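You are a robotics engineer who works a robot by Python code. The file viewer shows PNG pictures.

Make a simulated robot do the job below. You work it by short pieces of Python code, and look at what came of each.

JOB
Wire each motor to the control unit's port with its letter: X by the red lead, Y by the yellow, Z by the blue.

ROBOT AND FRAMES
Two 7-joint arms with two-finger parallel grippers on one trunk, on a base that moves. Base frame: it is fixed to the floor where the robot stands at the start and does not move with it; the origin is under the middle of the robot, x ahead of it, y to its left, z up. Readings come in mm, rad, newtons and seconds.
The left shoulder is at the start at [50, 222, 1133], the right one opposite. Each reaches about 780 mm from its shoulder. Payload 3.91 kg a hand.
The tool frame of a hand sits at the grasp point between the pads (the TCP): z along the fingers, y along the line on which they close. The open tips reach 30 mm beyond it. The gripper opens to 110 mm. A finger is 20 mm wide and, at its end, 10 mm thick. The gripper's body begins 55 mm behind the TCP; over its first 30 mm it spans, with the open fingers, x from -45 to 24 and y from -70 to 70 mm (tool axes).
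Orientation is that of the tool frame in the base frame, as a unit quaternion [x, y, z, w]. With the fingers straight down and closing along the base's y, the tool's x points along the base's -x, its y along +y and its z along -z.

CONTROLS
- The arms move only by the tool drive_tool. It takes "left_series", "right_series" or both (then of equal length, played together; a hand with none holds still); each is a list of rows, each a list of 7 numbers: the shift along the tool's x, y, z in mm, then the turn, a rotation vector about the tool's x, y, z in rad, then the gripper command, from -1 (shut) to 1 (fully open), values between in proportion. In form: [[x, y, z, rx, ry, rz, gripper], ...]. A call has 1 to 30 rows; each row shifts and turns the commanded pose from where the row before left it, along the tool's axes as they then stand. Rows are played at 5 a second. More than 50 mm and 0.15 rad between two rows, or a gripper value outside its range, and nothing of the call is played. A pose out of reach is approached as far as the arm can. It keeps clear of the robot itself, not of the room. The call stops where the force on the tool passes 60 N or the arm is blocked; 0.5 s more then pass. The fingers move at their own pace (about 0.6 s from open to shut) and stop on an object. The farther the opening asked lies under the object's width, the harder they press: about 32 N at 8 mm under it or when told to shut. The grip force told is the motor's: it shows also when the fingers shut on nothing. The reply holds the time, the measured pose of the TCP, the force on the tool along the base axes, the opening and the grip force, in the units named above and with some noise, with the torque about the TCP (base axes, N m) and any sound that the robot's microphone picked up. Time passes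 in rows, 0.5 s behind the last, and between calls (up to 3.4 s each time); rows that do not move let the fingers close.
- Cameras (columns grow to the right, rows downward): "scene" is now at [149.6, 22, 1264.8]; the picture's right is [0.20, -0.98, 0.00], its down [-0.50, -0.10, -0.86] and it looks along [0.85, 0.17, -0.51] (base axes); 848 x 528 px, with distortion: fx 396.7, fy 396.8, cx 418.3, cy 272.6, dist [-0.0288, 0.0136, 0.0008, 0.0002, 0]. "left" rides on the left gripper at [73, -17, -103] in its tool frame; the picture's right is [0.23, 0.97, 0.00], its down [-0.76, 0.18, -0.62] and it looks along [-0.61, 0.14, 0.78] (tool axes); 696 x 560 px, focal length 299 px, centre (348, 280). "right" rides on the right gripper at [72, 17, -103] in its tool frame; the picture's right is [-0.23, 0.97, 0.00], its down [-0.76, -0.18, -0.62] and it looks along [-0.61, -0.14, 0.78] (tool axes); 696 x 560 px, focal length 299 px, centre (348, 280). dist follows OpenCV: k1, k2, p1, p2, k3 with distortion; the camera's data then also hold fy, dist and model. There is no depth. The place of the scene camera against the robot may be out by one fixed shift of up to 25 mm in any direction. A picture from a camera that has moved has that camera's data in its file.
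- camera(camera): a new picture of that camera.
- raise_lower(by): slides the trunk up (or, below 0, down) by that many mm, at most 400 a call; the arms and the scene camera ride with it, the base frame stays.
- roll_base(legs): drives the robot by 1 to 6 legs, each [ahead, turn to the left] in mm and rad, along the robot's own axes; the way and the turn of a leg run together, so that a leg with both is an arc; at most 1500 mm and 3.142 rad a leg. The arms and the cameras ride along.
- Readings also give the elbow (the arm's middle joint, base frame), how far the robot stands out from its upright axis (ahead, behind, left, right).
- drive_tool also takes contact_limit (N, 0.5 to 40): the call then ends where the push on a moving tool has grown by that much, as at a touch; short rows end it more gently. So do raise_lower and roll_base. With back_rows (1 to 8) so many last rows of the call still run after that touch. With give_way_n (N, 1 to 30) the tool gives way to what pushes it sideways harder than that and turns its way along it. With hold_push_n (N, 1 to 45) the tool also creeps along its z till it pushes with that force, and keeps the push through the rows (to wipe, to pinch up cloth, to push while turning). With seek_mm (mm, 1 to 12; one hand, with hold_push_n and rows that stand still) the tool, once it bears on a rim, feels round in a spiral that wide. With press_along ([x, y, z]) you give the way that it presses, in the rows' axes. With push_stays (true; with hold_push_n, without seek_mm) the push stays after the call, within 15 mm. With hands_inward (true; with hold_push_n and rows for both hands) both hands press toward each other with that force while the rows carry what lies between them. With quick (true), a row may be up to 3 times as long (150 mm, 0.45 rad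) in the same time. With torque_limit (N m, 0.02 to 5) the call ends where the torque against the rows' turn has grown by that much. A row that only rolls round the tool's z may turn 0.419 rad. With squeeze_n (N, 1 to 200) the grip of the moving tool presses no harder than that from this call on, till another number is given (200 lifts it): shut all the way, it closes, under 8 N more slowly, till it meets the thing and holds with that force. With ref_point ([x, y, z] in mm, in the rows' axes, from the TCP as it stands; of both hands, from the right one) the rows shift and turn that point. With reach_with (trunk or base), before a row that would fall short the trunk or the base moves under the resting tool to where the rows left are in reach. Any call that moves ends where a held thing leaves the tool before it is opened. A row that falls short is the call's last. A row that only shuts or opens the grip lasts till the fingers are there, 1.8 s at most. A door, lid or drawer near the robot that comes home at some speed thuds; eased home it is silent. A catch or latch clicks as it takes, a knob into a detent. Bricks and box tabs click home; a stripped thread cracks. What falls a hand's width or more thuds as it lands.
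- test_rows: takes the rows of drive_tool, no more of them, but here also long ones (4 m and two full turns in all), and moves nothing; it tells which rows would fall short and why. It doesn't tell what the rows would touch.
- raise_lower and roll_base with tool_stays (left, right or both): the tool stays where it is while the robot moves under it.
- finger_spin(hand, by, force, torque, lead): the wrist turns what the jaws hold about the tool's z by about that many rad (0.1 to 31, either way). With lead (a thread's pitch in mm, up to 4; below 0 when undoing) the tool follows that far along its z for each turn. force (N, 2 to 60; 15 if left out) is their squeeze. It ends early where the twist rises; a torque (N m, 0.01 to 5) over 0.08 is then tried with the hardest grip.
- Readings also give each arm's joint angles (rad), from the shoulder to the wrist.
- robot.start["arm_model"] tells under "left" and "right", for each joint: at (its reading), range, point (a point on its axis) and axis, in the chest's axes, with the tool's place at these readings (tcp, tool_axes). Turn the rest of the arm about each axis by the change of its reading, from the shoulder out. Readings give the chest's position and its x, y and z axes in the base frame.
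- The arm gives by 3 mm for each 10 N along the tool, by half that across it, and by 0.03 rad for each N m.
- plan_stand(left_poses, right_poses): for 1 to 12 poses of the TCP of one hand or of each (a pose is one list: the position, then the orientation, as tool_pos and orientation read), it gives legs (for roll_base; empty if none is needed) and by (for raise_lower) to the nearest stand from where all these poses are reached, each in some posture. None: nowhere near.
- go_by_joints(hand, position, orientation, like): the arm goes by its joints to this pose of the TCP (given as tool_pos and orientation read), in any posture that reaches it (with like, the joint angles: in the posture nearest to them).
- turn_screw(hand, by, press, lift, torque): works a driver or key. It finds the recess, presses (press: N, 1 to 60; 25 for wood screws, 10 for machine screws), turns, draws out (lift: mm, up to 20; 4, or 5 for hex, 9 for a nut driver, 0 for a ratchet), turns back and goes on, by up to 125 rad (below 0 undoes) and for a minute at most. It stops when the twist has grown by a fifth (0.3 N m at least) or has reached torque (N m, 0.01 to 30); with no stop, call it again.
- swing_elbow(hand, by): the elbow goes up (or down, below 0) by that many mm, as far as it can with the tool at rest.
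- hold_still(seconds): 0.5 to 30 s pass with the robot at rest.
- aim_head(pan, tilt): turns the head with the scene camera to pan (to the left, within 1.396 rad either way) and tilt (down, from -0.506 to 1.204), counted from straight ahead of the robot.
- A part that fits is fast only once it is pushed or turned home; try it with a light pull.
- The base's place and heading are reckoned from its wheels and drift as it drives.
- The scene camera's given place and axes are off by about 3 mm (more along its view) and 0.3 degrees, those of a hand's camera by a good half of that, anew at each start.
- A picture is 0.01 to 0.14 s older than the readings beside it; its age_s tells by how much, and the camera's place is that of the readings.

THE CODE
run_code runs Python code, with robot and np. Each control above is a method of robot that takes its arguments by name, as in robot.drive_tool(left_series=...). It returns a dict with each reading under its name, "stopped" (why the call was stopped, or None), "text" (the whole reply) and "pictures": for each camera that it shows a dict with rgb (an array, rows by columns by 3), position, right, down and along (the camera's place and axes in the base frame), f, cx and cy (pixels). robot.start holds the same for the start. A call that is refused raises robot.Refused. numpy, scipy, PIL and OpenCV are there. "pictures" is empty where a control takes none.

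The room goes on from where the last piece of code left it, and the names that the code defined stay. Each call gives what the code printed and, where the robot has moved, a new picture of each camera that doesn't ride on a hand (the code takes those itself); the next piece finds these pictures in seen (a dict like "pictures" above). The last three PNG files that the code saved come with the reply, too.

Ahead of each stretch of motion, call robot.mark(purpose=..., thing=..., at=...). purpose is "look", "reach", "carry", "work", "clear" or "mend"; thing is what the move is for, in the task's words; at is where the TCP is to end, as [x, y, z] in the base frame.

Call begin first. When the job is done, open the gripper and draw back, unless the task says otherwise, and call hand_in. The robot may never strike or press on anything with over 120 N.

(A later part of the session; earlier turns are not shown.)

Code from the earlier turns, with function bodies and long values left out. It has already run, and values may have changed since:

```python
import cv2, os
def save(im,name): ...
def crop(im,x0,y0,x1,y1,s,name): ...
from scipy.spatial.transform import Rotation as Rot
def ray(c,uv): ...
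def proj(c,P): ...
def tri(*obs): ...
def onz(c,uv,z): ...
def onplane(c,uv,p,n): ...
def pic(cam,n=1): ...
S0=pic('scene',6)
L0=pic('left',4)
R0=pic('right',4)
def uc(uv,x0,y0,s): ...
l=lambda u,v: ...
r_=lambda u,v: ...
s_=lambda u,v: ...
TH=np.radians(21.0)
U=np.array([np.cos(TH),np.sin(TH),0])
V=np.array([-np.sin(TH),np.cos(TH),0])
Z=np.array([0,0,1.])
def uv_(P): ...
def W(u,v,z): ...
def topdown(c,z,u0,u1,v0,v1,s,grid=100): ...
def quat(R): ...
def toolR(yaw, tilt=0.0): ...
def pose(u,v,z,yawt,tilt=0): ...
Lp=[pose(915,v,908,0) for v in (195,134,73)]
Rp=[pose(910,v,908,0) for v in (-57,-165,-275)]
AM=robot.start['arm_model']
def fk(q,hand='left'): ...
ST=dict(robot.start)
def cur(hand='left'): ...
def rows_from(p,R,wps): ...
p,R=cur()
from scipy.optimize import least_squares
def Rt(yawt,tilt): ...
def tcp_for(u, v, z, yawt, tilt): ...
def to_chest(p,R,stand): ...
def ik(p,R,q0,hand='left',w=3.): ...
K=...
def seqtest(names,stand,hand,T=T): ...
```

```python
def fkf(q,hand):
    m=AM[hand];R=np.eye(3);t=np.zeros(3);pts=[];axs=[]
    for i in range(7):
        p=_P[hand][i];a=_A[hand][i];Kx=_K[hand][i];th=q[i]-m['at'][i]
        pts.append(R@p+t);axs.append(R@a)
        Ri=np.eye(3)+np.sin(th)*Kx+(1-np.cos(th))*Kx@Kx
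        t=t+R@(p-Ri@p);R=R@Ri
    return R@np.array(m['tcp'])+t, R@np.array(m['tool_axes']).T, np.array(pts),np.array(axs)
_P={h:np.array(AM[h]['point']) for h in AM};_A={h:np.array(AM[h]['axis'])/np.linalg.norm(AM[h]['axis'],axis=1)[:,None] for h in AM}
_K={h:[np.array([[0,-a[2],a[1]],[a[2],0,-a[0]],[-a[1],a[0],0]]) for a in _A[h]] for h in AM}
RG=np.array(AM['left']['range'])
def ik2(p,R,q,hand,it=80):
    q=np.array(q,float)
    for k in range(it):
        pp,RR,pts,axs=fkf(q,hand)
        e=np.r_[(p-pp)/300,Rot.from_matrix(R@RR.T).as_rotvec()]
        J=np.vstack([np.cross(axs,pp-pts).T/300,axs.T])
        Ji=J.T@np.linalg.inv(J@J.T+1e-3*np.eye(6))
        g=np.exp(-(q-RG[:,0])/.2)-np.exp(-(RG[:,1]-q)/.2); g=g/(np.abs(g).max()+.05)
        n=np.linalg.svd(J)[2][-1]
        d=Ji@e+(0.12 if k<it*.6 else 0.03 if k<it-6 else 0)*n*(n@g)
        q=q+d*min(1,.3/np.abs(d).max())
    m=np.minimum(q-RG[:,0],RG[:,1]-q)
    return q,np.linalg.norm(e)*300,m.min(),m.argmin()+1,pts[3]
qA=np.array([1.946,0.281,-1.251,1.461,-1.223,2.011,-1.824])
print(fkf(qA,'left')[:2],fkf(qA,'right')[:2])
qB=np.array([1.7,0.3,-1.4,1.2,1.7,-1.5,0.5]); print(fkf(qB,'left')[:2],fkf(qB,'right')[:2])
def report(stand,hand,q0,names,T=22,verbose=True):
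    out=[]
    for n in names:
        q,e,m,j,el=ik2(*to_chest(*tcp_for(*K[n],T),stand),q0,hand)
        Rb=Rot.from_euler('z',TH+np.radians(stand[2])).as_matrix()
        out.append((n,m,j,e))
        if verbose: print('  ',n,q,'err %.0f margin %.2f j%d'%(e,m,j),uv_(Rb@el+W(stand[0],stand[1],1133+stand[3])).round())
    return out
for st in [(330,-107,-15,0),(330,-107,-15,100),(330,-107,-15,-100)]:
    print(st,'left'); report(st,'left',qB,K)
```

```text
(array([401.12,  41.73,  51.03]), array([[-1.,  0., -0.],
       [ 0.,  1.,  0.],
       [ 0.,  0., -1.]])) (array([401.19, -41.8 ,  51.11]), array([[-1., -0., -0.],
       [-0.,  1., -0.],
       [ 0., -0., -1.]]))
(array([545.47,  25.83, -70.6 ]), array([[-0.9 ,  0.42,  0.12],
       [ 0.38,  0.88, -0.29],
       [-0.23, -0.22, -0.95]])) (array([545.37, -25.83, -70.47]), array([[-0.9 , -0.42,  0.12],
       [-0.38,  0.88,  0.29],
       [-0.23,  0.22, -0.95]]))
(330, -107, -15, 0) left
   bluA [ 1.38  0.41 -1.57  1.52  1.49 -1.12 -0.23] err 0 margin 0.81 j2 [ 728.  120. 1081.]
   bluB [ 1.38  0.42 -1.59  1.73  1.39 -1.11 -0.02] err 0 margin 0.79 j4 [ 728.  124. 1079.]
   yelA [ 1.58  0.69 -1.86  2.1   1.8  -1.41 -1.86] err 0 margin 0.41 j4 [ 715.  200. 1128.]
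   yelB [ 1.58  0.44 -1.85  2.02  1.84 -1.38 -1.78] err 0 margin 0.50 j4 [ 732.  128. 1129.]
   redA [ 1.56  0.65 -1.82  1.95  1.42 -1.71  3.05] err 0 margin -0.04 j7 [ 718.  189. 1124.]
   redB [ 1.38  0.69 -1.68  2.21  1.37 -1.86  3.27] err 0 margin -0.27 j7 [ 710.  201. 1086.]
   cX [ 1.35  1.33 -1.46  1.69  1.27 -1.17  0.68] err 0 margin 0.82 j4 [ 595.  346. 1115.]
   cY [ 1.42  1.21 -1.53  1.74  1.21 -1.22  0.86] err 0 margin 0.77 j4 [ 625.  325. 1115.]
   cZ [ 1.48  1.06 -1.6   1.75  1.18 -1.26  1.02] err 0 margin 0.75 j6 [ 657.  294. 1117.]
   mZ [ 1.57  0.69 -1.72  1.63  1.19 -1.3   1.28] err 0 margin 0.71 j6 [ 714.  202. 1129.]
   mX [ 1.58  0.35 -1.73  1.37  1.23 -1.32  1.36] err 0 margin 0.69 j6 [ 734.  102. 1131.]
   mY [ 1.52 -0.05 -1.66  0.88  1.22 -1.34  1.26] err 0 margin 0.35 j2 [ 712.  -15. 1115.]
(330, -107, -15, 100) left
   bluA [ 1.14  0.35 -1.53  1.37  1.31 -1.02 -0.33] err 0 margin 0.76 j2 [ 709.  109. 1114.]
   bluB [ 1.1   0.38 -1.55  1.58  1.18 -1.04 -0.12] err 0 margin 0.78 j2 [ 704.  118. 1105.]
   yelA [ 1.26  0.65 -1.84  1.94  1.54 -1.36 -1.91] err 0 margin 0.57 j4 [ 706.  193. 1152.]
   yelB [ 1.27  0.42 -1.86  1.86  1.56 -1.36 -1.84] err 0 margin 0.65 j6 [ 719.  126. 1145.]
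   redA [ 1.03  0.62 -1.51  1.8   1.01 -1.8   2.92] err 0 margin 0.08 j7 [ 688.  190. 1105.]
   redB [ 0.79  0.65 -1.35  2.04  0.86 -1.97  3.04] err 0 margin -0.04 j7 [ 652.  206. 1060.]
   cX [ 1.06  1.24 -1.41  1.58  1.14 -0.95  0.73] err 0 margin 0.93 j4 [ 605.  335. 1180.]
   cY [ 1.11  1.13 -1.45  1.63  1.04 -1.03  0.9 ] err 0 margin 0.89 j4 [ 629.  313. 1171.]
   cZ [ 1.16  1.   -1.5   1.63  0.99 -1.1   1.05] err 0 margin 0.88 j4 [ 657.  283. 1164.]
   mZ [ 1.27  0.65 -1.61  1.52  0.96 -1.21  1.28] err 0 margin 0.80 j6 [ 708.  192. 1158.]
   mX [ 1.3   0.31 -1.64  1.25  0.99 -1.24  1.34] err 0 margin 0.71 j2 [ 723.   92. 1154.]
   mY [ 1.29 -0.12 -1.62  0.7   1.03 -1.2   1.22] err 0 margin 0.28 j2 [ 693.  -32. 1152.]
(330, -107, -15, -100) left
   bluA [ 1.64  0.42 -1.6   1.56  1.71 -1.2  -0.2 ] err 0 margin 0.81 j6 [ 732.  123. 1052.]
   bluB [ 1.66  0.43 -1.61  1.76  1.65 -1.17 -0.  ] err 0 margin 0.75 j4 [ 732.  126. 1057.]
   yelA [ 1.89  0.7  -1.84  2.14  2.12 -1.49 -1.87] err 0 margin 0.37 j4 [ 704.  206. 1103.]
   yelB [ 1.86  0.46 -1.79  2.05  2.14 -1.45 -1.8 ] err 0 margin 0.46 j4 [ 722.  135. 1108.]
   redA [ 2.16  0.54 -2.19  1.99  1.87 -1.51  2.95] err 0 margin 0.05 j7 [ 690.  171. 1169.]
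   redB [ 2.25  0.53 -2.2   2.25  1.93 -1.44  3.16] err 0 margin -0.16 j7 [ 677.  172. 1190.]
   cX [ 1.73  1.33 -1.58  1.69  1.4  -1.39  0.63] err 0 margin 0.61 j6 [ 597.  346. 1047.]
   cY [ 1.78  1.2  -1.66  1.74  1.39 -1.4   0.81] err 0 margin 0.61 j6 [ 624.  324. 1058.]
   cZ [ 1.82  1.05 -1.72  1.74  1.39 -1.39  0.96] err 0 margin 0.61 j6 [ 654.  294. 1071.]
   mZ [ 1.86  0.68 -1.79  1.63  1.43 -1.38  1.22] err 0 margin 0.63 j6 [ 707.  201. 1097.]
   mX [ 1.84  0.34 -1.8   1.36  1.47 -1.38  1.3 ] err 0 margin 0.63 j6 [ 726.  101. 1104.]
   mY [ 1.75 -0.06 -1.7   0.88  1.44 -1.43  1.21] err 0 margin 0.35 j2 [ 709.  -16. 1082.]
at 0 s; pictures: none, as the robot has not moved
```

```python
def brief(stand,hand,q0,T=22):
    s=''
    for n in K:
        q,e,m,j,el=ik2(*to_chest(*tcp_for(*K[n],T),stand),q0,hand)
        s+=f'{n}:{m:.2f}j{j}' +('!' if e>2 else '')+f'({q[6]:.1f}) '
    print(stand,hand,'A' if q0[5]>0 else 'B',s)
for st in [(300,-60,0,0),(300,-60,0,100),(310,-60,10,0),(320,-45,25,0),(320,-45,30,50),(310,-100,-8,100)]:
    brief(st,'left',qB);brief(st,'right',qA);brief(st,'right',qB);print()
```

```text
(300, -60, 0, 0) left B bluA:0.16j2(-0.6) bluB:0.27j2(-0.4) yelA:0.54j6(-2.1) yelB:0.37j2(-2.1) redA:0.20j7(2.8) redB:-0.05j7(3.0) cX:0.83j6(0.6) cY:0.81j6(0.8) cZ:0.79j6(0.9) mZ:0.46j2(1.0) mX:-0.12j2(0.7) mY:-0.25j2!(0.9) 
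(300, -60, 0, 0) right A bluA:0.47j6(-0.5) bluB:0.47j6(-0.4) yelA:-1.56j7(-4.6) yelB:-1.50j7(-4.5) redA:-0.35j7(-3.4) redB:-0.04j7(-3.0) cX:-0.16j2!(-2.1) cY:-0.36j2!(-2.4) cZ:-0.27j2!(-2.5) mZ:0.44j2(-2.1) mX:0.76j2(-2.2) mY:0.62j7(-2.4) 
(300, -60, 0, 0) right B bluA:0.39j7(2.6) bluB:0.22j7(2.8) yelA:0.68j6(-1.5) yelB:0.56j4(-1.4) redA:0.73j2(-0.2) redB:0.65j4(0.1) cX:-0.29j2!(0.9) cY:-0.22j2!(0.9) cZ:-0.12j2!(0.8) mZ:0.44j2(1.0) mX:0.77j2(0.9) mY:0.81j6(0.7) 

(300, -60, 0, 100) left B bluA:0.02j2(-0.9) bluB:0.21j2(-0.5) yelA:0.54j2(-2.1) yelB:0.35j2(-2.1) redA:0.26j7(2.7) redB:0.08j7(2.9) cX:0.97j6(0.6) cY:0.92j2(0.8) cZ:0.77j2(0.9) mZ:0.40j2(1.0) mX:-0.02j2!(0.9) mY:-0.19j2!(1.0) 
(300, -60, 0, 100) right A bluA:0.54j6(-0.5) bluB:0.53j6(-0.4) yelA:-1.69j7(-4.7) yelB:-1.63j7(-4.6) redA:-0.41j7(-3.4) redB:0.03j7(-3.0) cX:-0.37j2!(-2.3) cY:-0.29j2!(-2.3) cZ:-0.16j2!(-2.4) mZ:0.37j2(-2.2) mX:0.71j2(-2.2) mY:0.64j7(-2.4) 
(300, -60, 0, 100) right B bluA:0.43j7(2.6) bluB:0.27j7(2.7) yelA:0.68j2(-1.6) yelB:0.71j4(-1.5) redA:0.68j2(-0.3) redB:0.74j2(-0.1) cX:-0.24j2!(1.0) cY:-0.16j2!(0.9) cZ:-0.07j2!(0.9) mZ:0.38j2(1.0) mX:0.71j2(0.9) mY:0.94j6(0.7) 

(310, -60, 10, 0) left B bluA:-0.23j2(-0.9) bluB:0.02j2(-0.5) yelA:-0.85j7(3.9) yelB:-0.85j7(3.9) redA:0.27j2(2.7) redB:0.05j7(3.0) cX:0.82j2(0.5) cY:0.70j2(0.7) cZ:0.55j2(0.8) mZ:0.16j2(0.8) mX:-0.22j2!(0.8) mY:-0.36j2!(0.9) 
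(310, -60, 10, 0) right A bluA:0.45j6(-0.4) bluB:0.44j6(-0.2) yelA:-1.43j7(-4.4) yelB:-1.38j7(-4.4) redA:-0.17j7(-3.2) redB:0.18j7(-2.8) cX:-0.30j2!(-2.3) cY:-0.20j2!(-2.4) cZ:0.27j2(-2.0) mZ:0.75j6(-1.9) mX:0.78j6(-2.0) mY:0.74j7(-2.3) 
(310, -60, 10, 0) right B bluA:0.26j7(2.7) bluB:0.10j7(2.9) yelA:0.58j4(-1.3) yelB:0.36j4(-1.3) redA:0.70j4(-0.1) redB:0.45j4(0.2) cX:-0.16j2!(1.0) cY:-0.05j2!(0.9) cZ:0.28j2(1.1) mZ:0.72j6(1.2) mX:0.75j6(1.1) mY:0.79j6(0.9) 

(320, -45, 25, 0) left B bluA:-0.57j2!(-1.1) bluB:-0.58j2!(-1.0) yelA:-0.75j7(3.8) yelB:-0.77j7(3.8) redA:-0.10j2(2.5) redB:0.05j2(2.8) cX:0.30j2(0.3) cY:0.18j2(0.4) cZ:0.01j2(0.5) mZ:-0.27j2!(0.6) mX:-0.38j2!(0.8) mY:-0.75j2!(0.7) 
(320, -45, 25, 0) right A bluA:0.37j6(-0.3) bluB:0.32j4(-0.2) yelA:-1.30j7(-4.3) yelB:-1.31j7(-4.3) redA:-0.00j7(-3.0) redB:0.16j4(-2.7) cX:0.32j2(-1.9) cY:0.60j2(-1.8) cZ:0.69j6(-1.7) mZ:0.70j6(-1.8) mX:0.66j4(-2.0) mY:0.65j4(-2.2) 
(320, -45, 25, 0) right B bluA:0.17j7(2.8) bluB:0.04j7(3.0) yelA:0.28j4(-1.2) yelB:0.09j4(-1.2) redA:0.38j4(0.1) redB:0.16j4(0.4) cX:0.32j2(1.2) cY:0.60j2(1.4) cZ:0.67j6(1.4) mZ:0.68j6(1.4) mX:0.66j4(1.2) mY:0.65j4(0.9) 

(320, -45, 30, 50) left B bluA:-0.57j2!(-1.1) bluB:-0.51j2!(-0.9) yelA:-0.82j7(3.8) yelB:-0.82j7(3.8) redA:-0.25j2(2.3) redB:-0.03j2(2.6) cX:0.10j2!(0.2) cY:-0.08j2!(0.2) cZ:-0.15j2!(0.3) mZ:-0.30j2!(0.6) mX:-0.66j2!(0.5) mY:-0.76j2!(0.8) 
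(320, -45, 30, 50) right A bluA:0.44j6(-0.3) bluB:0.33j4(-0.1) yelA:-1.33j7(-4.3) yelB:-1.34j7(-4.3) redA:0.09j7(-2.9) redB:0.17j4(-2.6) cX:0.48j2(-1.8) cY:0.73j2(-1.7) cZ:0.74j6(-1.6) mZ:0.75j6(-1.7) mX:0.63j4(-1.9) mY:0.64j4(-2.2) 
(320, -45, 30, 50) right B bluA:0.15j7(2.9) bluB:0.01j7(3.0) yelA:0.28j4(-1.2) yelB:0.10j4(-1.2) redA:0.37j4(0.1) redB:0.17j4(0.5) cX:0.48j2(1.3) cY:0.70j6(1.4) cZ:0.70j6(1.5) mZ:0.72j6(1.4) mX:0.63j4(1.2) mY:0.64j4(1.0) 

(310, -100, -8, 100) left B bluA:0.51j2(-0.5) bluB:0.58j2(-0.3) yelA:0.62j6(-2.0) yelB:0.61j6(-2.0) redA:0.17j7(2.8) redB:0.03j7(3.0) cX:1.00j6(0.6) cY:0.95j6(0.8) cZ:0.90j6(0.9) mZ:0.80j2(1.1) mX:0.44j2(1.1) mY:-0.00j2!(1.0) 
(310, -100, -8, 100) right A bluA:0.42j2(-0.6) bluB:0.50j6(-0.4) yelA:-1.74j7(-4.7) yelB:-1.63j7(-4.6) redA:-0.49j7(-3.5) redB:-0.11j7(-3.1) cX:-0.52j2!(-2.3) cY:-0.45j2!(-2.3) cZ:-0.38j2!(-2.4) mZ:-0.08j2!(-2.4) mX:0.38j2(-2.3) mY:0.62j7(-2.4) 
(310, -100, -8, 100) right B bluA:0.43j2(2.5) bluB:0.29j7(2.7) yelA:0.39j2(-1.6) yelB:0.63j2(-1.5) redA:0.38j2(-0.4) redB:0.45j2(-0.1) cX:-0.37j2!(1.0) cY:-0.31j2!(1.0) cZ:-0.23j2!(0.9) mZ:-0.08j2!(0.7) mX:0.38j2(0.8) mY:0.67j2(0.7)
at 0 s; pictures: none, as the robot has not moved
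```

```python
K['yelA']=(622,-52,850,-199);K['yelB']=(598,-112,850,-203)
K['redA']=(745,-8,850,84);K['redB']=(673,0,850,84)
for st in [(320,-45,25,0),(320,-45,25,100),(310,-50,25,100),(300,-40,30,100),(330,-50,20,50)]:
    print(st)
    for names in (['bluA','cZ','bluB','mZ'],['mZ','yelB','cY','yelA'],['mZ','yelA','mY'],['mY','redB','cX','redA','mX']):
        i,t=seqtest(names,st,'right'); print('   ',i if 'short' in t else '',t[:150])
```

```text
(320, -45, 25, 0)
     every row is in reach
     every row is in reach
     every row is in reach
     every row is in reach
(320, -45, 25, 100)
     every row is in reach
     every row is in reach
     every row is in reach
     every row is in reach
(310, -50, 25, 100)
     every row is in reach
     every row is in reach
     every row is in reach
    ['mY', '->redB', 'redB', '->cX', 'cX', '->redA', 'redA', '->mX', 'mX'] right hand would fall short: row 5 (row 5: the arm is stretched; short by 8.0 mm and 0.035 rad; another posture of the arm reaches the last pose; with
(300, -40, 30, 100)
     every row is in reach
     every row is in reach
     every row is in reach
     every row is in reach
(330, -50, 20, 50)
     every row is in reach
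     every row is in reach
     every row is in reach
    ['mY', '->redB', 'redB', '->cX', 'cX', '->redA', 'redA', '->mX', 'mX'] right hand would fall short: row 5 (row 5: joint 2 at its end (1 is at the shoulder); short by 4.0 mm and 0.017 rad; another posture of the arm reache
at 0 s; pictures: scene
```

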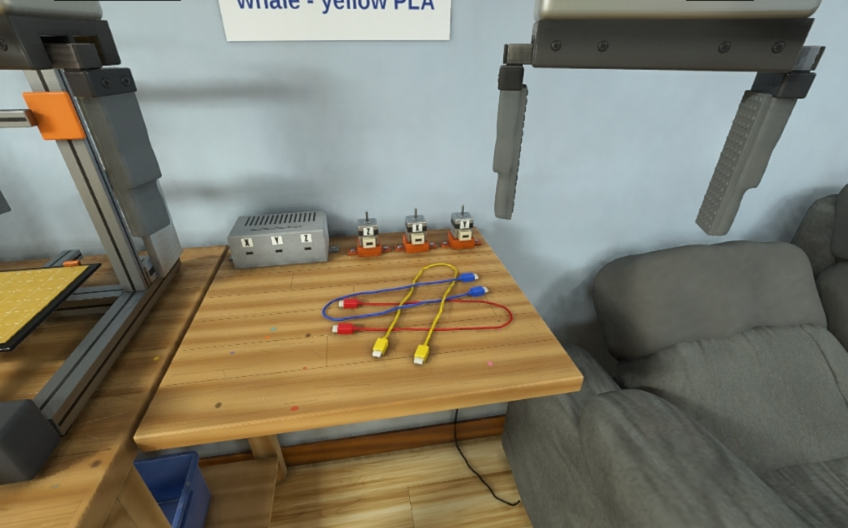

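```python
def upd(r):
    for k,v in r.items():
        if k not in('pictures','text'): ST[k]=v
    return r
robot.mark(purpose='look',thing='room for the base and the table with the leads',at=list(ST['right_tool_pos']))
r=upd(robot.aim_head(pan=-0.42,tilt=1.02)); print(r['text'])
S1=pic('scene',2); print({a:b for a,b in S1.items() if a!='rgb'})
```

```text
clock: 1.4
left_tool_pos: [332.8, 279.2, 1186.2]
left_orientation: [0.0, 1.0, 0.0, 0.0]
left_wrist_force: [-0.3, -0.4, 0.7]
left_torque: [0.01, -0.03, 0.03]
left_gripper_width: 110.0
left_grip_force: 0.0
left_joint angles: [-0.126, 2.311, 0.586, 1.881, 2.389, -1.651, 0.623]
left_elbow: [93.4, 434.9, 1336.6]
right_tool_pos: [400.3, -41.1, 1184.2]
right_orientation: [0.0, 1.0, 0.0, 0.001]
right_wrist_force: [-0.5, -0.6, 0.2]
right_torque: [0.02, -0.01, 0.06]
right_gripper_width: 110.0
right_grip_force: 0.0
right_joint angles: [1.946, 0.281, -1.251, 1.461, -1.223, 2.011, -1.824]
right_elbow: [318.6, -291.6, 1246.0]
trunk travel left (down, up): [-375.0, 107.0]
robot x, y, heading: [0.4, 0.2, -0.003]
stands out: [446.0, 293.0, 510.0, 355.0]
chest position: [0.5, 0.4, 1133.0]
chest axes: [[1.0, 0.0, 0.0], [0.0, 1.0, 0.0], [0.0, 0.0, 1.0]]
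head pan, tilt: [-0.421, 1.019]
{'position': array([ 114.5,  -33.3, 1216.7]), 'right': array([-0.41, -0.91,  0.  ]), 'down': array([-0.78,  0.35, -0.52]), 'along': array([ 0.48, -0.21, -0.85]), 'f': 396.7, 'cx': 418.3, 'cy': 272.6, 'fy': 396.8, 'dist': array([-0.03,  0.01,  0.  ,  0.  ,  0.  ]), 'model': 'radial', 'age_s': 0.033}
at 1 s; pictures: scene
```

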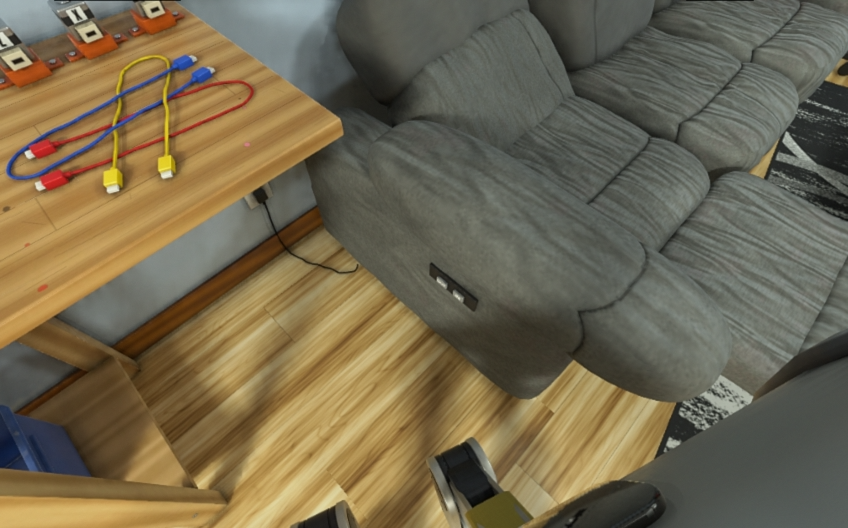

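```python
crop(S1['rgb'],250,400,700,528,3,'a.png')
for z in (85,130,170,220):
    print(z,[onz(S1,p,z)[:2].round() for p in [(430,458),(475,438),(452,446),(497,480),(345,502),(295,526),(470,512),(508,492),(530,520)]])
for p in [(228,500),(530,398),(330,235),(358,268)]: print(uv_(onz(S1,p,0)))
print(uv_(onz(S1,(20,480),845)))
save(topdown(S1,0,-300,1100,-700,500,.7,100),'b.png')
```

```text
85 [array([ 220., -114.]), array([ 215., -244.]), array([ 222., -179.]), array([ 103., -248.]), array([214., 122.]), array([215., 249.]), array([  69., -152.]), array([  68., -259.]), array([  -6., -277.])]
130 [array([ 215., -111.]), array([ 211., -236.]), array([ 218., -173.]), array([ 103., -239.]), array([210., 116.]), array([211., 238.]), array([  71., -147.]), array([  70., -250.]), array([  -2., -268.])]
170 [array([ 212., -108.]), array([ 207., -228.]), array([ 214., -168.]), array([ 104., -232.]), array([207., 110.]), array([208., 228.]), array([  72., -143.]), array([  71., -242.]), array([   3., -259.])]
220 [array([ 207., -104.]), array([ 203., -219.]), array([ 209., -162.]), array([ 104., -222.]), array([203., 103.]), array([203., 215.]), array([  74., -138.]), array([  73., -232.]), array([   8., -248.])]
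[480.41 265.22   0.  ]
[  70.27 -526.14    0.  ]
[ 983.38 -484.13    0.  ]
[ 793.02 -462.47    0.  ]
[349.75 147.28 845.  ]
at 1 s; pictures: a.png, b.png
```

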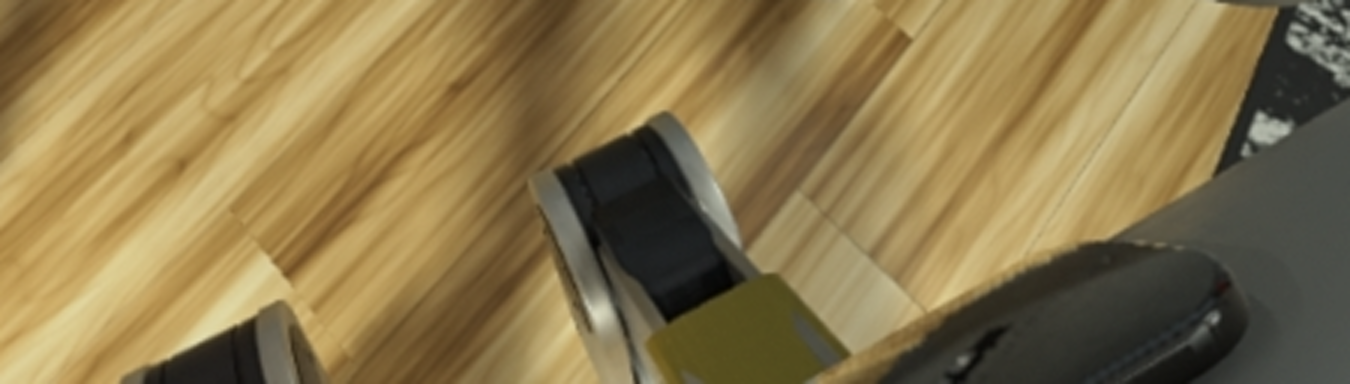

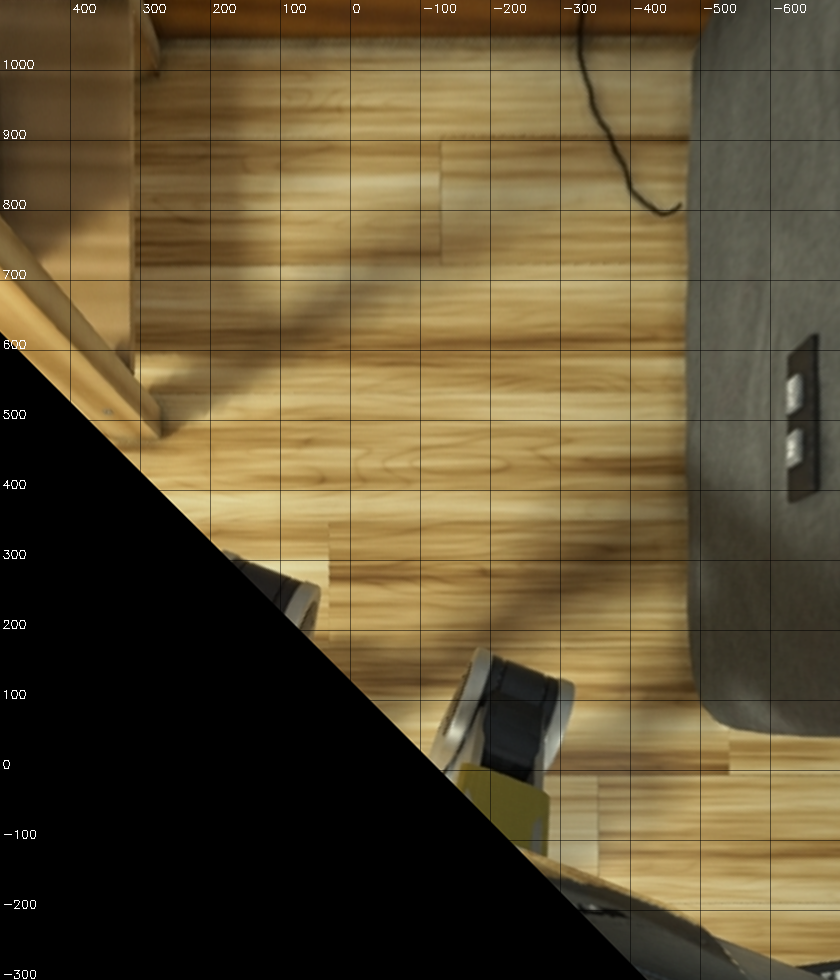

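```python
robot.mark(purpose='reach',thing='blue lead on the table (roll up to it)',at=[float(x) for x in W(697,97,1184)])
r=upd(robot.roll_base(legs=[[180,0],[162,0.855]])); print(r['text'])
S2=pic('scene',6);R2=pic('right',4);L2=pic('left',2)
save(R2['rgb'],'r.png');save(L2['rgb'],'l.png')
print(uv_(ST['chest position']))
```

```text
clock: 5.2
left_tool_pos: [324.1, 497.1, 1185.9]
left_orientation: [-0.424, 0.906, 0.0, -0.001]
left_wrist_force: [0.1, 0.5, 0.6]
left_torque: [-0.04, -0.02, 0.02]
left_gripper_width: 110.0
left_grip_force: 0.1
left_joint angles: [-0.127, 2.311, 0.586, 1.881, 2.389, -1.651, 0.623]
left_elbow: [51.2, 413.9, 1339.7]
right_tool_pos: [614.1, 343.6, 1185.7]
right_orientation: [-0.423, 0.906, 0.001, 0.0]
right_wrist_force: [0.4, -0.1, 0.1]
right_torque: [0.02, -0.04, 0.02]
right_gripper_width: 110.0
right_grip_force: 0.1
right_joint angles: [1.946, 0.283, -1.251, 1.463, -1.223, 2.011, -1.824]
right_elbow: [750.4, 123.8, 1245.4]
trunk travel left (down, up): [-375.0, 107.0]
robot x, y, heading: [325.3, 62.4, 0.874]
stands out: [446.0, 293.0, 509.0, 355.0]
chest position: [325.3, 63.1, 1133.0]
chest axes: [[0.6405, 0.768, 0.0002], [-0.768, 0.6405, 0.0003], [0.0001, -0.0003, 1.0]]
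head pan, tilt: [-0.421, 1.019]
[ 326.31  -57.67 1133.  ]
at 5 s; pictures: scene, r.png, l.png
```

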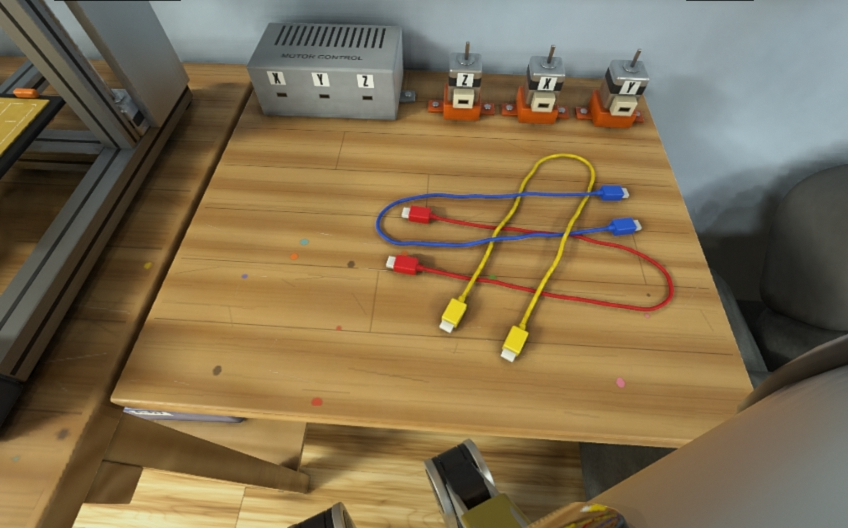

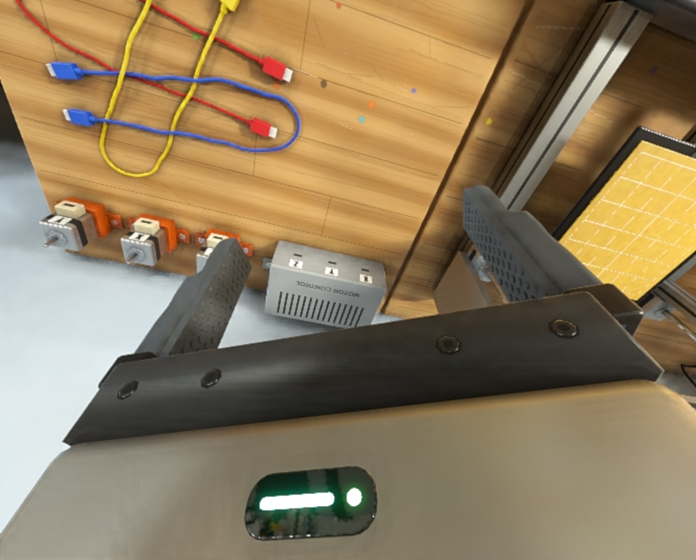

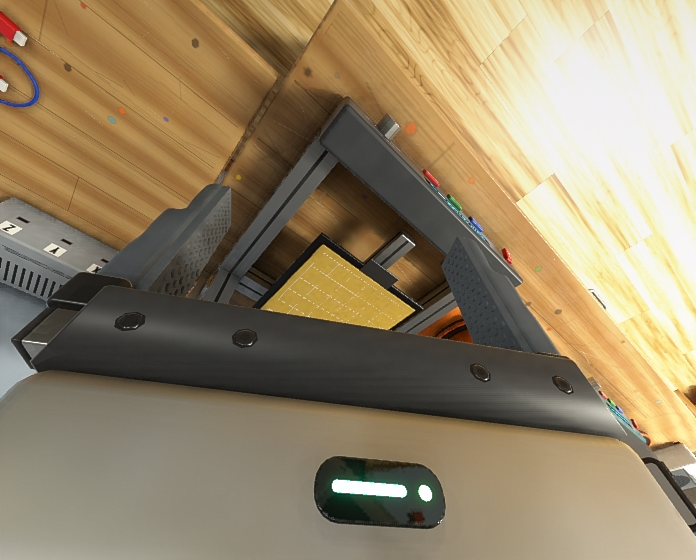

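```python
crop(S2['rgb'],240,15,660,135,4,'a.png')
crop(S2['rgb'],365,145,685,370,5,'b.png')
crop(R2['rgb'],30,0,400,335,4,'c.png')
```

```text
at 5 s; pictures: a.png, b.png, c.png
```

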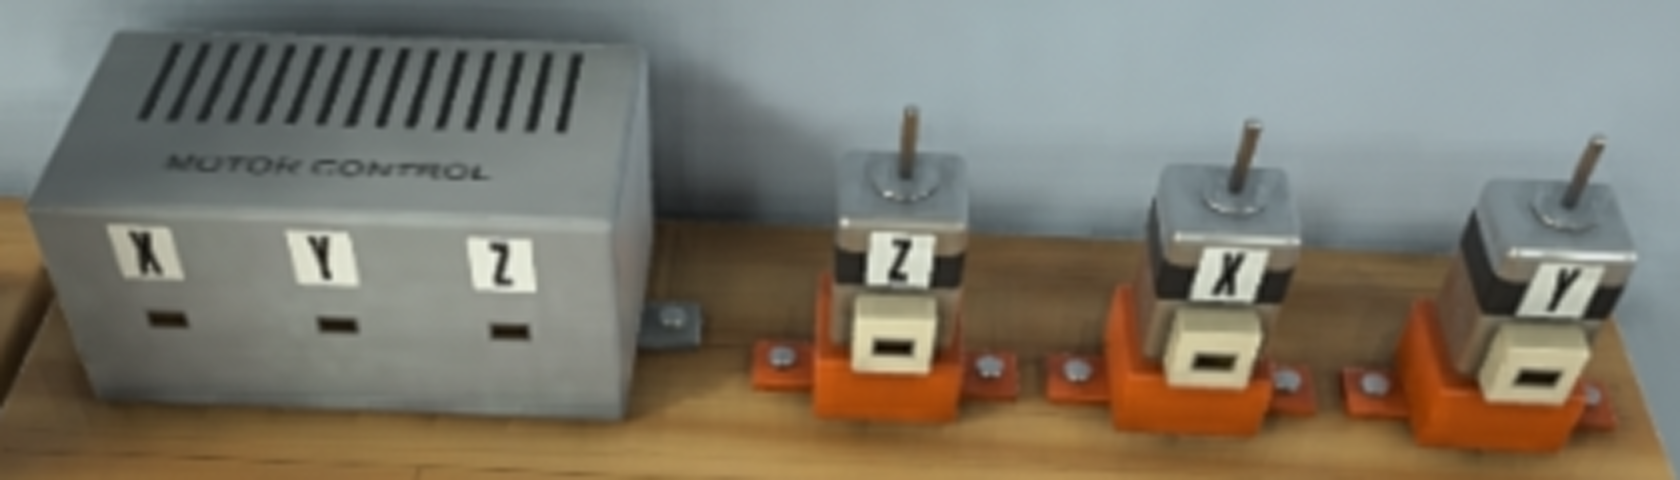

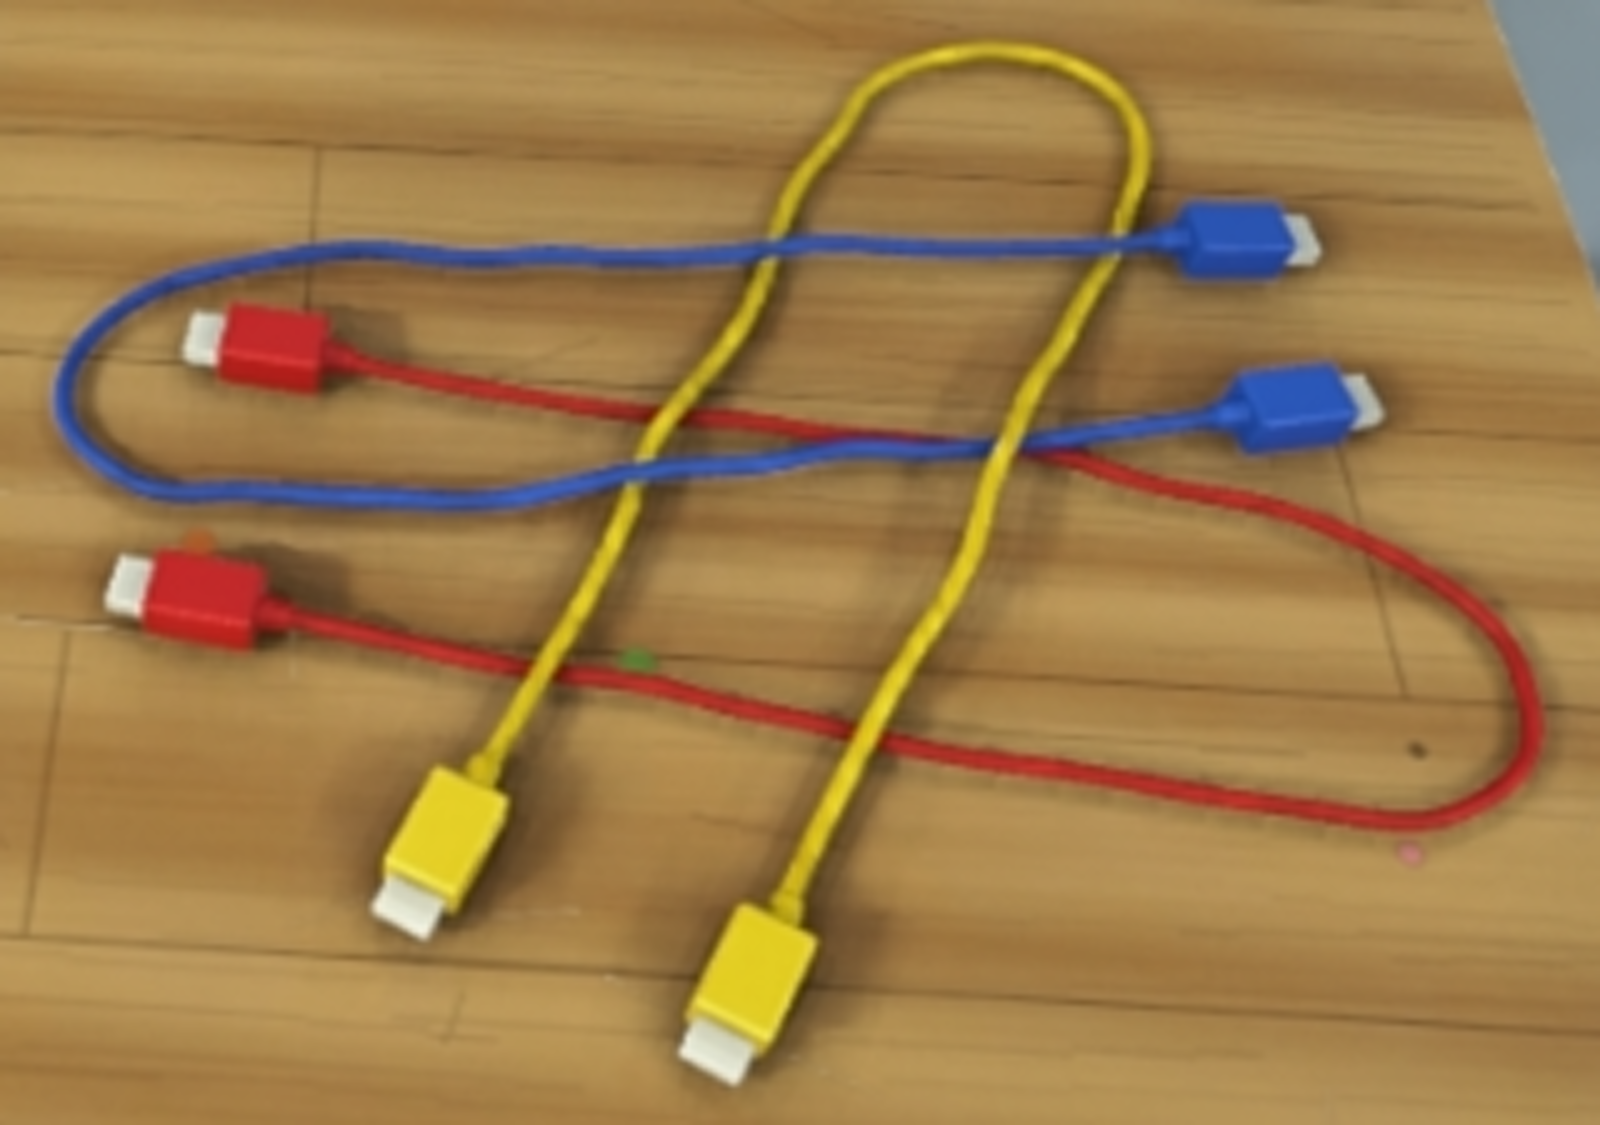

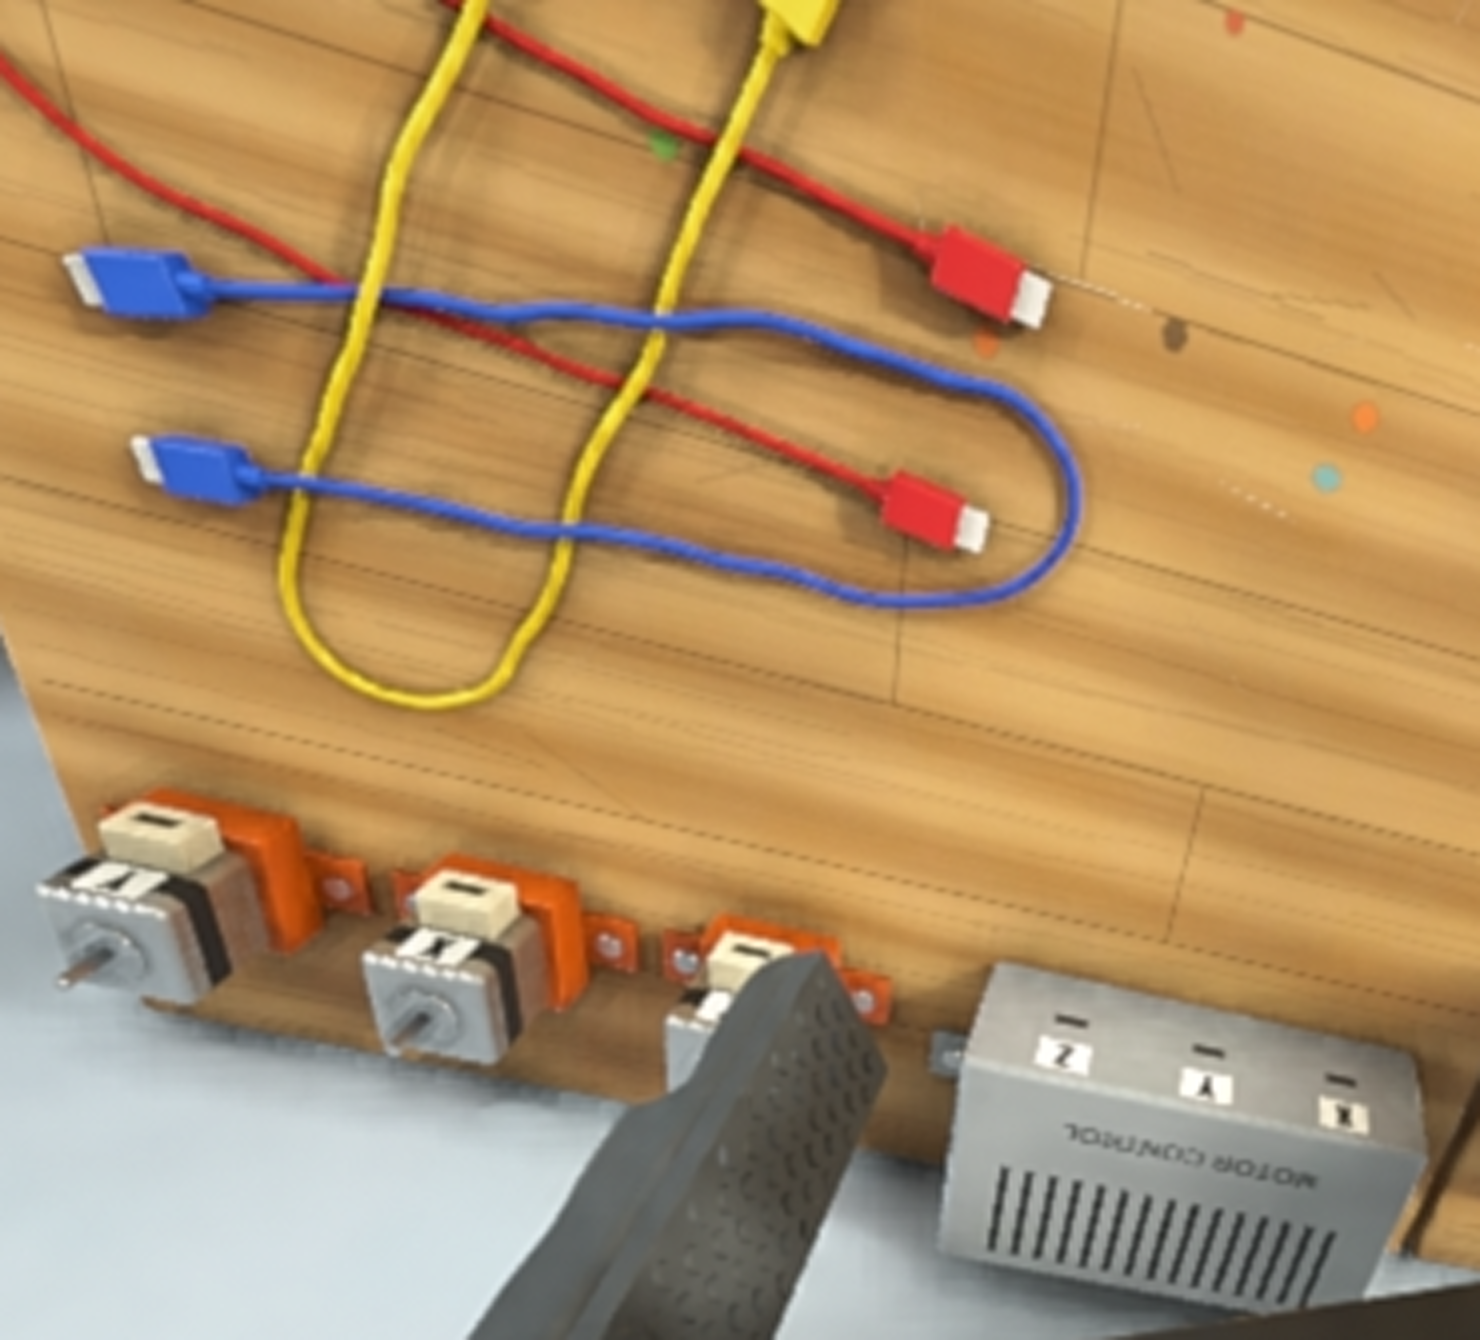

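```python
def blob(c,uv,r=6,mode='col',it=2):
    im=c['rgb'].astype(float);x,y=uv
    for k in range(it):
        xi,yi=int(round(x)),int(round(y))
        if xi-r<0 or yi-r<0 or xi+r>=im.shape[1] or yi+r>=im.shape[0]: return None
        p=im[yi-r:yi+r+1,xi-r:xi+r+1]
        bg=np.median(np.r_[p[0],p[-1],p[:,0],p[:,-1]],0)
        d=np.linalg.norm(p-bg,axis=2) if mode=='col' else np.clip((bg-p).mean(2),0,None)
        w=np.clip(d/d.max()-.4,0,.35)
        n,lab=cv2.connectedComponents((w>0).astype(np.uint8))
        gy,gx=np.mgrid[-r:r+1,-r:r+1]
        sc=w*np.exp(-(gx**2+gy**2)/(2*(r/2.5)**2)); w=w*(lab==lab.ravel()[sc.argmax()])
        x,y=xi+(w*gx).sum()/w.sum(),yi+(w*gy).sum()/w.sum()
    return np.array([x,y])
VW={}   # name -> (cam dict, which camera, stand index)
for n,c,k,s in [('S0',S0,'s',0),('S1',S1,'s',0),('S2',S2,'s',1),('L0',L0,'l',0),('L2',L2,'l',1),('R0',R0,'r',0),('R2',R2,'r',1)]: VW[n]=(c,k,s)
OB={}
def add(view,name,uv,r=6,mode='col'):
    b=blob(VW[view][0],uv,r,mode) if r else np.array(uv,float)
    if b is not None: OB[(view,name)]=b
    if b is None or np.linalg.norm(b-uv)>2.5: print('check',view,name,uv,b)
for n,uv in dict(brown=(351,264),orange=(294.5,256),teal=(304,242),red=(317,401.5),brown2=(217,370),pink=(620,383),violet=(244,276),red2=(339,328)).items(): add('S2',n,uv,8)
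for n,uv in dict(brown=(323,83),orange=(371,104),teal=(361,119),violet=(414,90),red2=(338,5)).items(): add('R2',n,uv,5 if n=='red2' else 7)
for n,uv in dict(brown=(68,67),orange=(122.5,110),teal=(112,120),violet=(166,119),brown2=(195,43)).items(): add('L2',n,uv,7)
for n,uv in dict(brown=s_(392,581),orange=s_(229,589),teal=s_(253,556),red=(294.5,408),brown2=(218.5,405.5),pink=s_(1121,693),violet=s_(90,651),red2=s_(379,713)).items(): add('S0',n,uv,5)
for n,uv in dict(brown=l(763,480),orange=l(933,474),teal=l(921,517),red=(309.6,202.6),brown2=(373,207),violet=l(1052,398)).items(): add('L0',n,uv,4)
for n,uv in dict(brown=r_(861,133),orange=r_(1050,57),teal=r_(1034,109),red=(576,114),brown2=(666,79),pink=r_(128,260)).items(): add('R0',n,uv,6)
for n,uv in dict(red=(43,288),pink=(247,144)).items(): add('S1',n,uv,7)
PN=['cX','cY','cZ','mZ','mX','mY']
for n,uv in zip(PN,[(167,319),(337,324),(509,331),(893,347),(1213,361),(1537,377)]): add('S2',n,uc(uv,240,15,4),7,'dark')
for n,uv in zip(PN,[(1340,1081),(1208,1051),(1071,1021),(751,950),(464,888),(157,821)]): add('R2',n,uc(uv,30,0,4),6,'dark')
for n,uv in zip(PN,[(178,348),(353,335),(527,321),(897,292),(1190,270),(1474,248)]): add('S0',n,uc(uv,220,195,6),5,'dark')
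add('R0','cY',r_(1156,497),7,'dark')
for n,uv in dict(cZ=(18,214),cY=(65,240)).items(): add('L2',n,uv,7,'dark')
for n,uv in dict(mZ=(20,64),mX=(92,37),mY=(155,11)).items(): add('S1',n,uv,7,'dark')
BASE={0:(0.4,0.2,-0.003),1:(325.3,62.4,0.874)}
CP={'s':np.zeros(6),'l':np.zeros(6),'r':np.zeros(6),'shift':np.zeros(3),'drift':np.zeros(3)}
def corr(c,k,s=1,cp=None):
    cp=cp or CP
    A=np.array([c['right'],c['down'],c['along']],float).T
    uu,_,vt=np.linalg.svd(A);A=uu@vt
    pos=np.array(c['position'],float)+A@cp[k][:3]
    A=A@Rot.from_rotvec(cp[k][3:]).as_matrix()
    if k=='s': pos=pos+Rot.from_euler('z',BASE[s][2]).apply(cp['shift'])
    if s==0:
        Rd=Rot.from_euler('z',cp['drift'][2]).as_matrix();pos=Rd@pos+np.r_[cp['drift'][:2],0];A=Rd@A
    o=dict(c);o.update(position=pos,right=A[:,0],down=A[:,1],along=A[:,2]);return o
PT={}
DOTS={'brown','orange','teal','red','brown2','pink','violet','red2','green','pink2','dark','orange2'}
ZT=845.
def bundle(verbose=True):
    global ZT
    names=sorted({n for v,n in OB})
    for n in names:
        if n not in PT:
            ob=[(corr(*VW[v]),OB[(v,m)]) for v,m in OB if m==n]
            PT[n]=onz(*ob[0],ZT) if n in DOTS else tri(*ob)[0]
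    x0=np.r_[CP['s'],CP['l'],CP['r'],CP['shift'],CP['drift'],ZT,np.concatenate([PT[n] for n in names])]
    keys=list(OB)
    def un(x): return {'s':x[:6],'l':x[6:12],'r':x[12:18],'shift':x[18:21],'drift':x[21:24]},x[24],dict(zip(names,x[25:].reshape(-1,3)))
    def f(x):
        cp,zt,pt=un(x);cams={v:corr(*VW[v],cp) for v in VW}
        e=[(proj(cams[v],pt[n])-OB[(v,n)])/(0.5+(250/np.linalg.norm(pt[n]-cams[v]['position']))*0.4) for v,n in keys]
        pr=[cp['s']/np.r_[2,2,3,[.004]*3],cp['l']/np.r_[1.2,1.2,2,[.0025]*3],cp['r']/np.r_[1.2,1.2,2,[.0025]*3],cp['shift']/12,cp['drift']/np.array([6,6,.015]),[(pt[n][2]-zt)/.3 for n in names if n in DOTS]]
        return np.concatenate(e+pr)
    s=least_squares(f,x0,x_scale='jac',loss='soft_l1',f_scale=2)
    cp,ZT,pt=un(s.x);CP.update(cp);PT.update(pt)
    if verbose:
        sd=np.sqrt(np.diag(np.linalg.inv(s.jac.T@s.jac)))
        print('ZT',round(ZT,2),'+-',sd[24].round(2),{k:(v*np.r_[1,1,1,1e3,1e3,1e3] if len(v)==6 else v) for k,v in CP.items()})
        for i,n in enumerate(names):
            if n not in DOTS: print(n,uv_(PT[n]),sd[25+3*i:28+3*i])
        cams={v:corr(*VW[v]) for v in VW}
        res={(v,n):(proj(cams[v],PT[n])-OB[(v,n)]) for v,n in keys}
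        print('rms',np.sqrt(np.mean([e@e for e in res.values()])).round(2),{k:e for k,e in res.items() if np.linalg.norm(e)>1.2})
bundle()
```

```text
check R2 red2 (338, 5) None
check L2 cZ (18, 214) [ 22.62 219.58]
check S1 mZ (20, 64) [17.51 60.48]
check S1 mX (92, 37) [90.59 33.41]
ZT 845.3 +- 3.73 {'s': array([ 0.16, -0.59,  2.31, -6.85, -1.09, -0.18]), 'l': array([-0.19,  0.08,  0.87, -1.97, -0.5 ,  2.02]), 'r': array([ 0.2 ,  0.  , -0.93, -1.64, -0.45, -1.37]), 'shift': array([ 4.26, -2.91, -6.61]), 'drift': array([ 5.53, -4.84,  0.02])}
cX [908.57 193.22 882.06] [3.71 2.71 4.08]
cY [908.09 134.57 882.82] [3.48 1.78 3.72]
cZ [909.55  77.09 882.82] [3.75 1.58 3.82]
mX [ 914.29 -153.72  882.91] [4.44 1.95 3.77]
mY [ 916.02 -257.93  883.07] [4.7  2.58 3.75]
mZ [912.56 -49.41 882.71] [4.2  1.6  3.79]
rms 0.64 {('L0', 'red'): array([-1.35, -0.78]), ('R0', 'red'): array([-1.24,  0.15]), ('R0', 'pink'): array([-0.98,  1.89]), ('S1', 'red'): array([-0.59,  1.1 ])}
at 5 s; pictures: none, as the robot has not moved
```

```python
def rect(c,z,u,v,half=30,s=8,grid=10):
    return topdown(c,z,u-half,u+half,v-half,v+half,s,grid)
cS=corr(S2,'s');cR=corr(R2,'r')
b_=lambda u,v:uc((u,v),365,145,5); c_=lambda u,v:uc((u,v),30,0,4)
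PL={}
for n,uv in dict(bluA=(1236,232),bluB=(1297,398),redA=(275,338),redB=(203,590),yelA=(445,832),yelB=(753,972)).items():
    PL[n]=uv_(onz(cS,b_(*uv),ZT+11));print(n,PL[n])
save(np.vstack([np.hstack([rect(c,ZT+11,*PL[n][:2].round(),25,7) for n in ('bluA','bluB','redA','redB','yelA')]) for c in (cS,cR)]),'a.png')
print(uv_(onz(cS,b_(738,903),ZT+11)),uv_(onz(cS,b_(818,940),ZT+11)),uv_(onz(cS,b_(768,1040),ZT+11)),uv_(onz(cS,b_(688,1005),ZT+11)))
save(topdown(cS,ZT+2,480,1000,-340,270,2,50),'b.png')
```

```text
bluA [ 796.15 -233.02  856.3 ]
bluB [ 746.28 -238.45  856.3 ]
redA [742.73  -7.08 856.3 ]
redB [673.11   2.08 856.3 ]
yelA [621.23 -51.18 856.3 ]
yelB [ 597.12 -110.4   856.3 ]
[ 611.08 -108.03  856.3 ] [ 604.72 -123.01  856.3 ] [ 583.87 -112.7   856.3 ] [589.46 -98.02 856.3 ]
at 5 s; pictures: a.png, b.png
```

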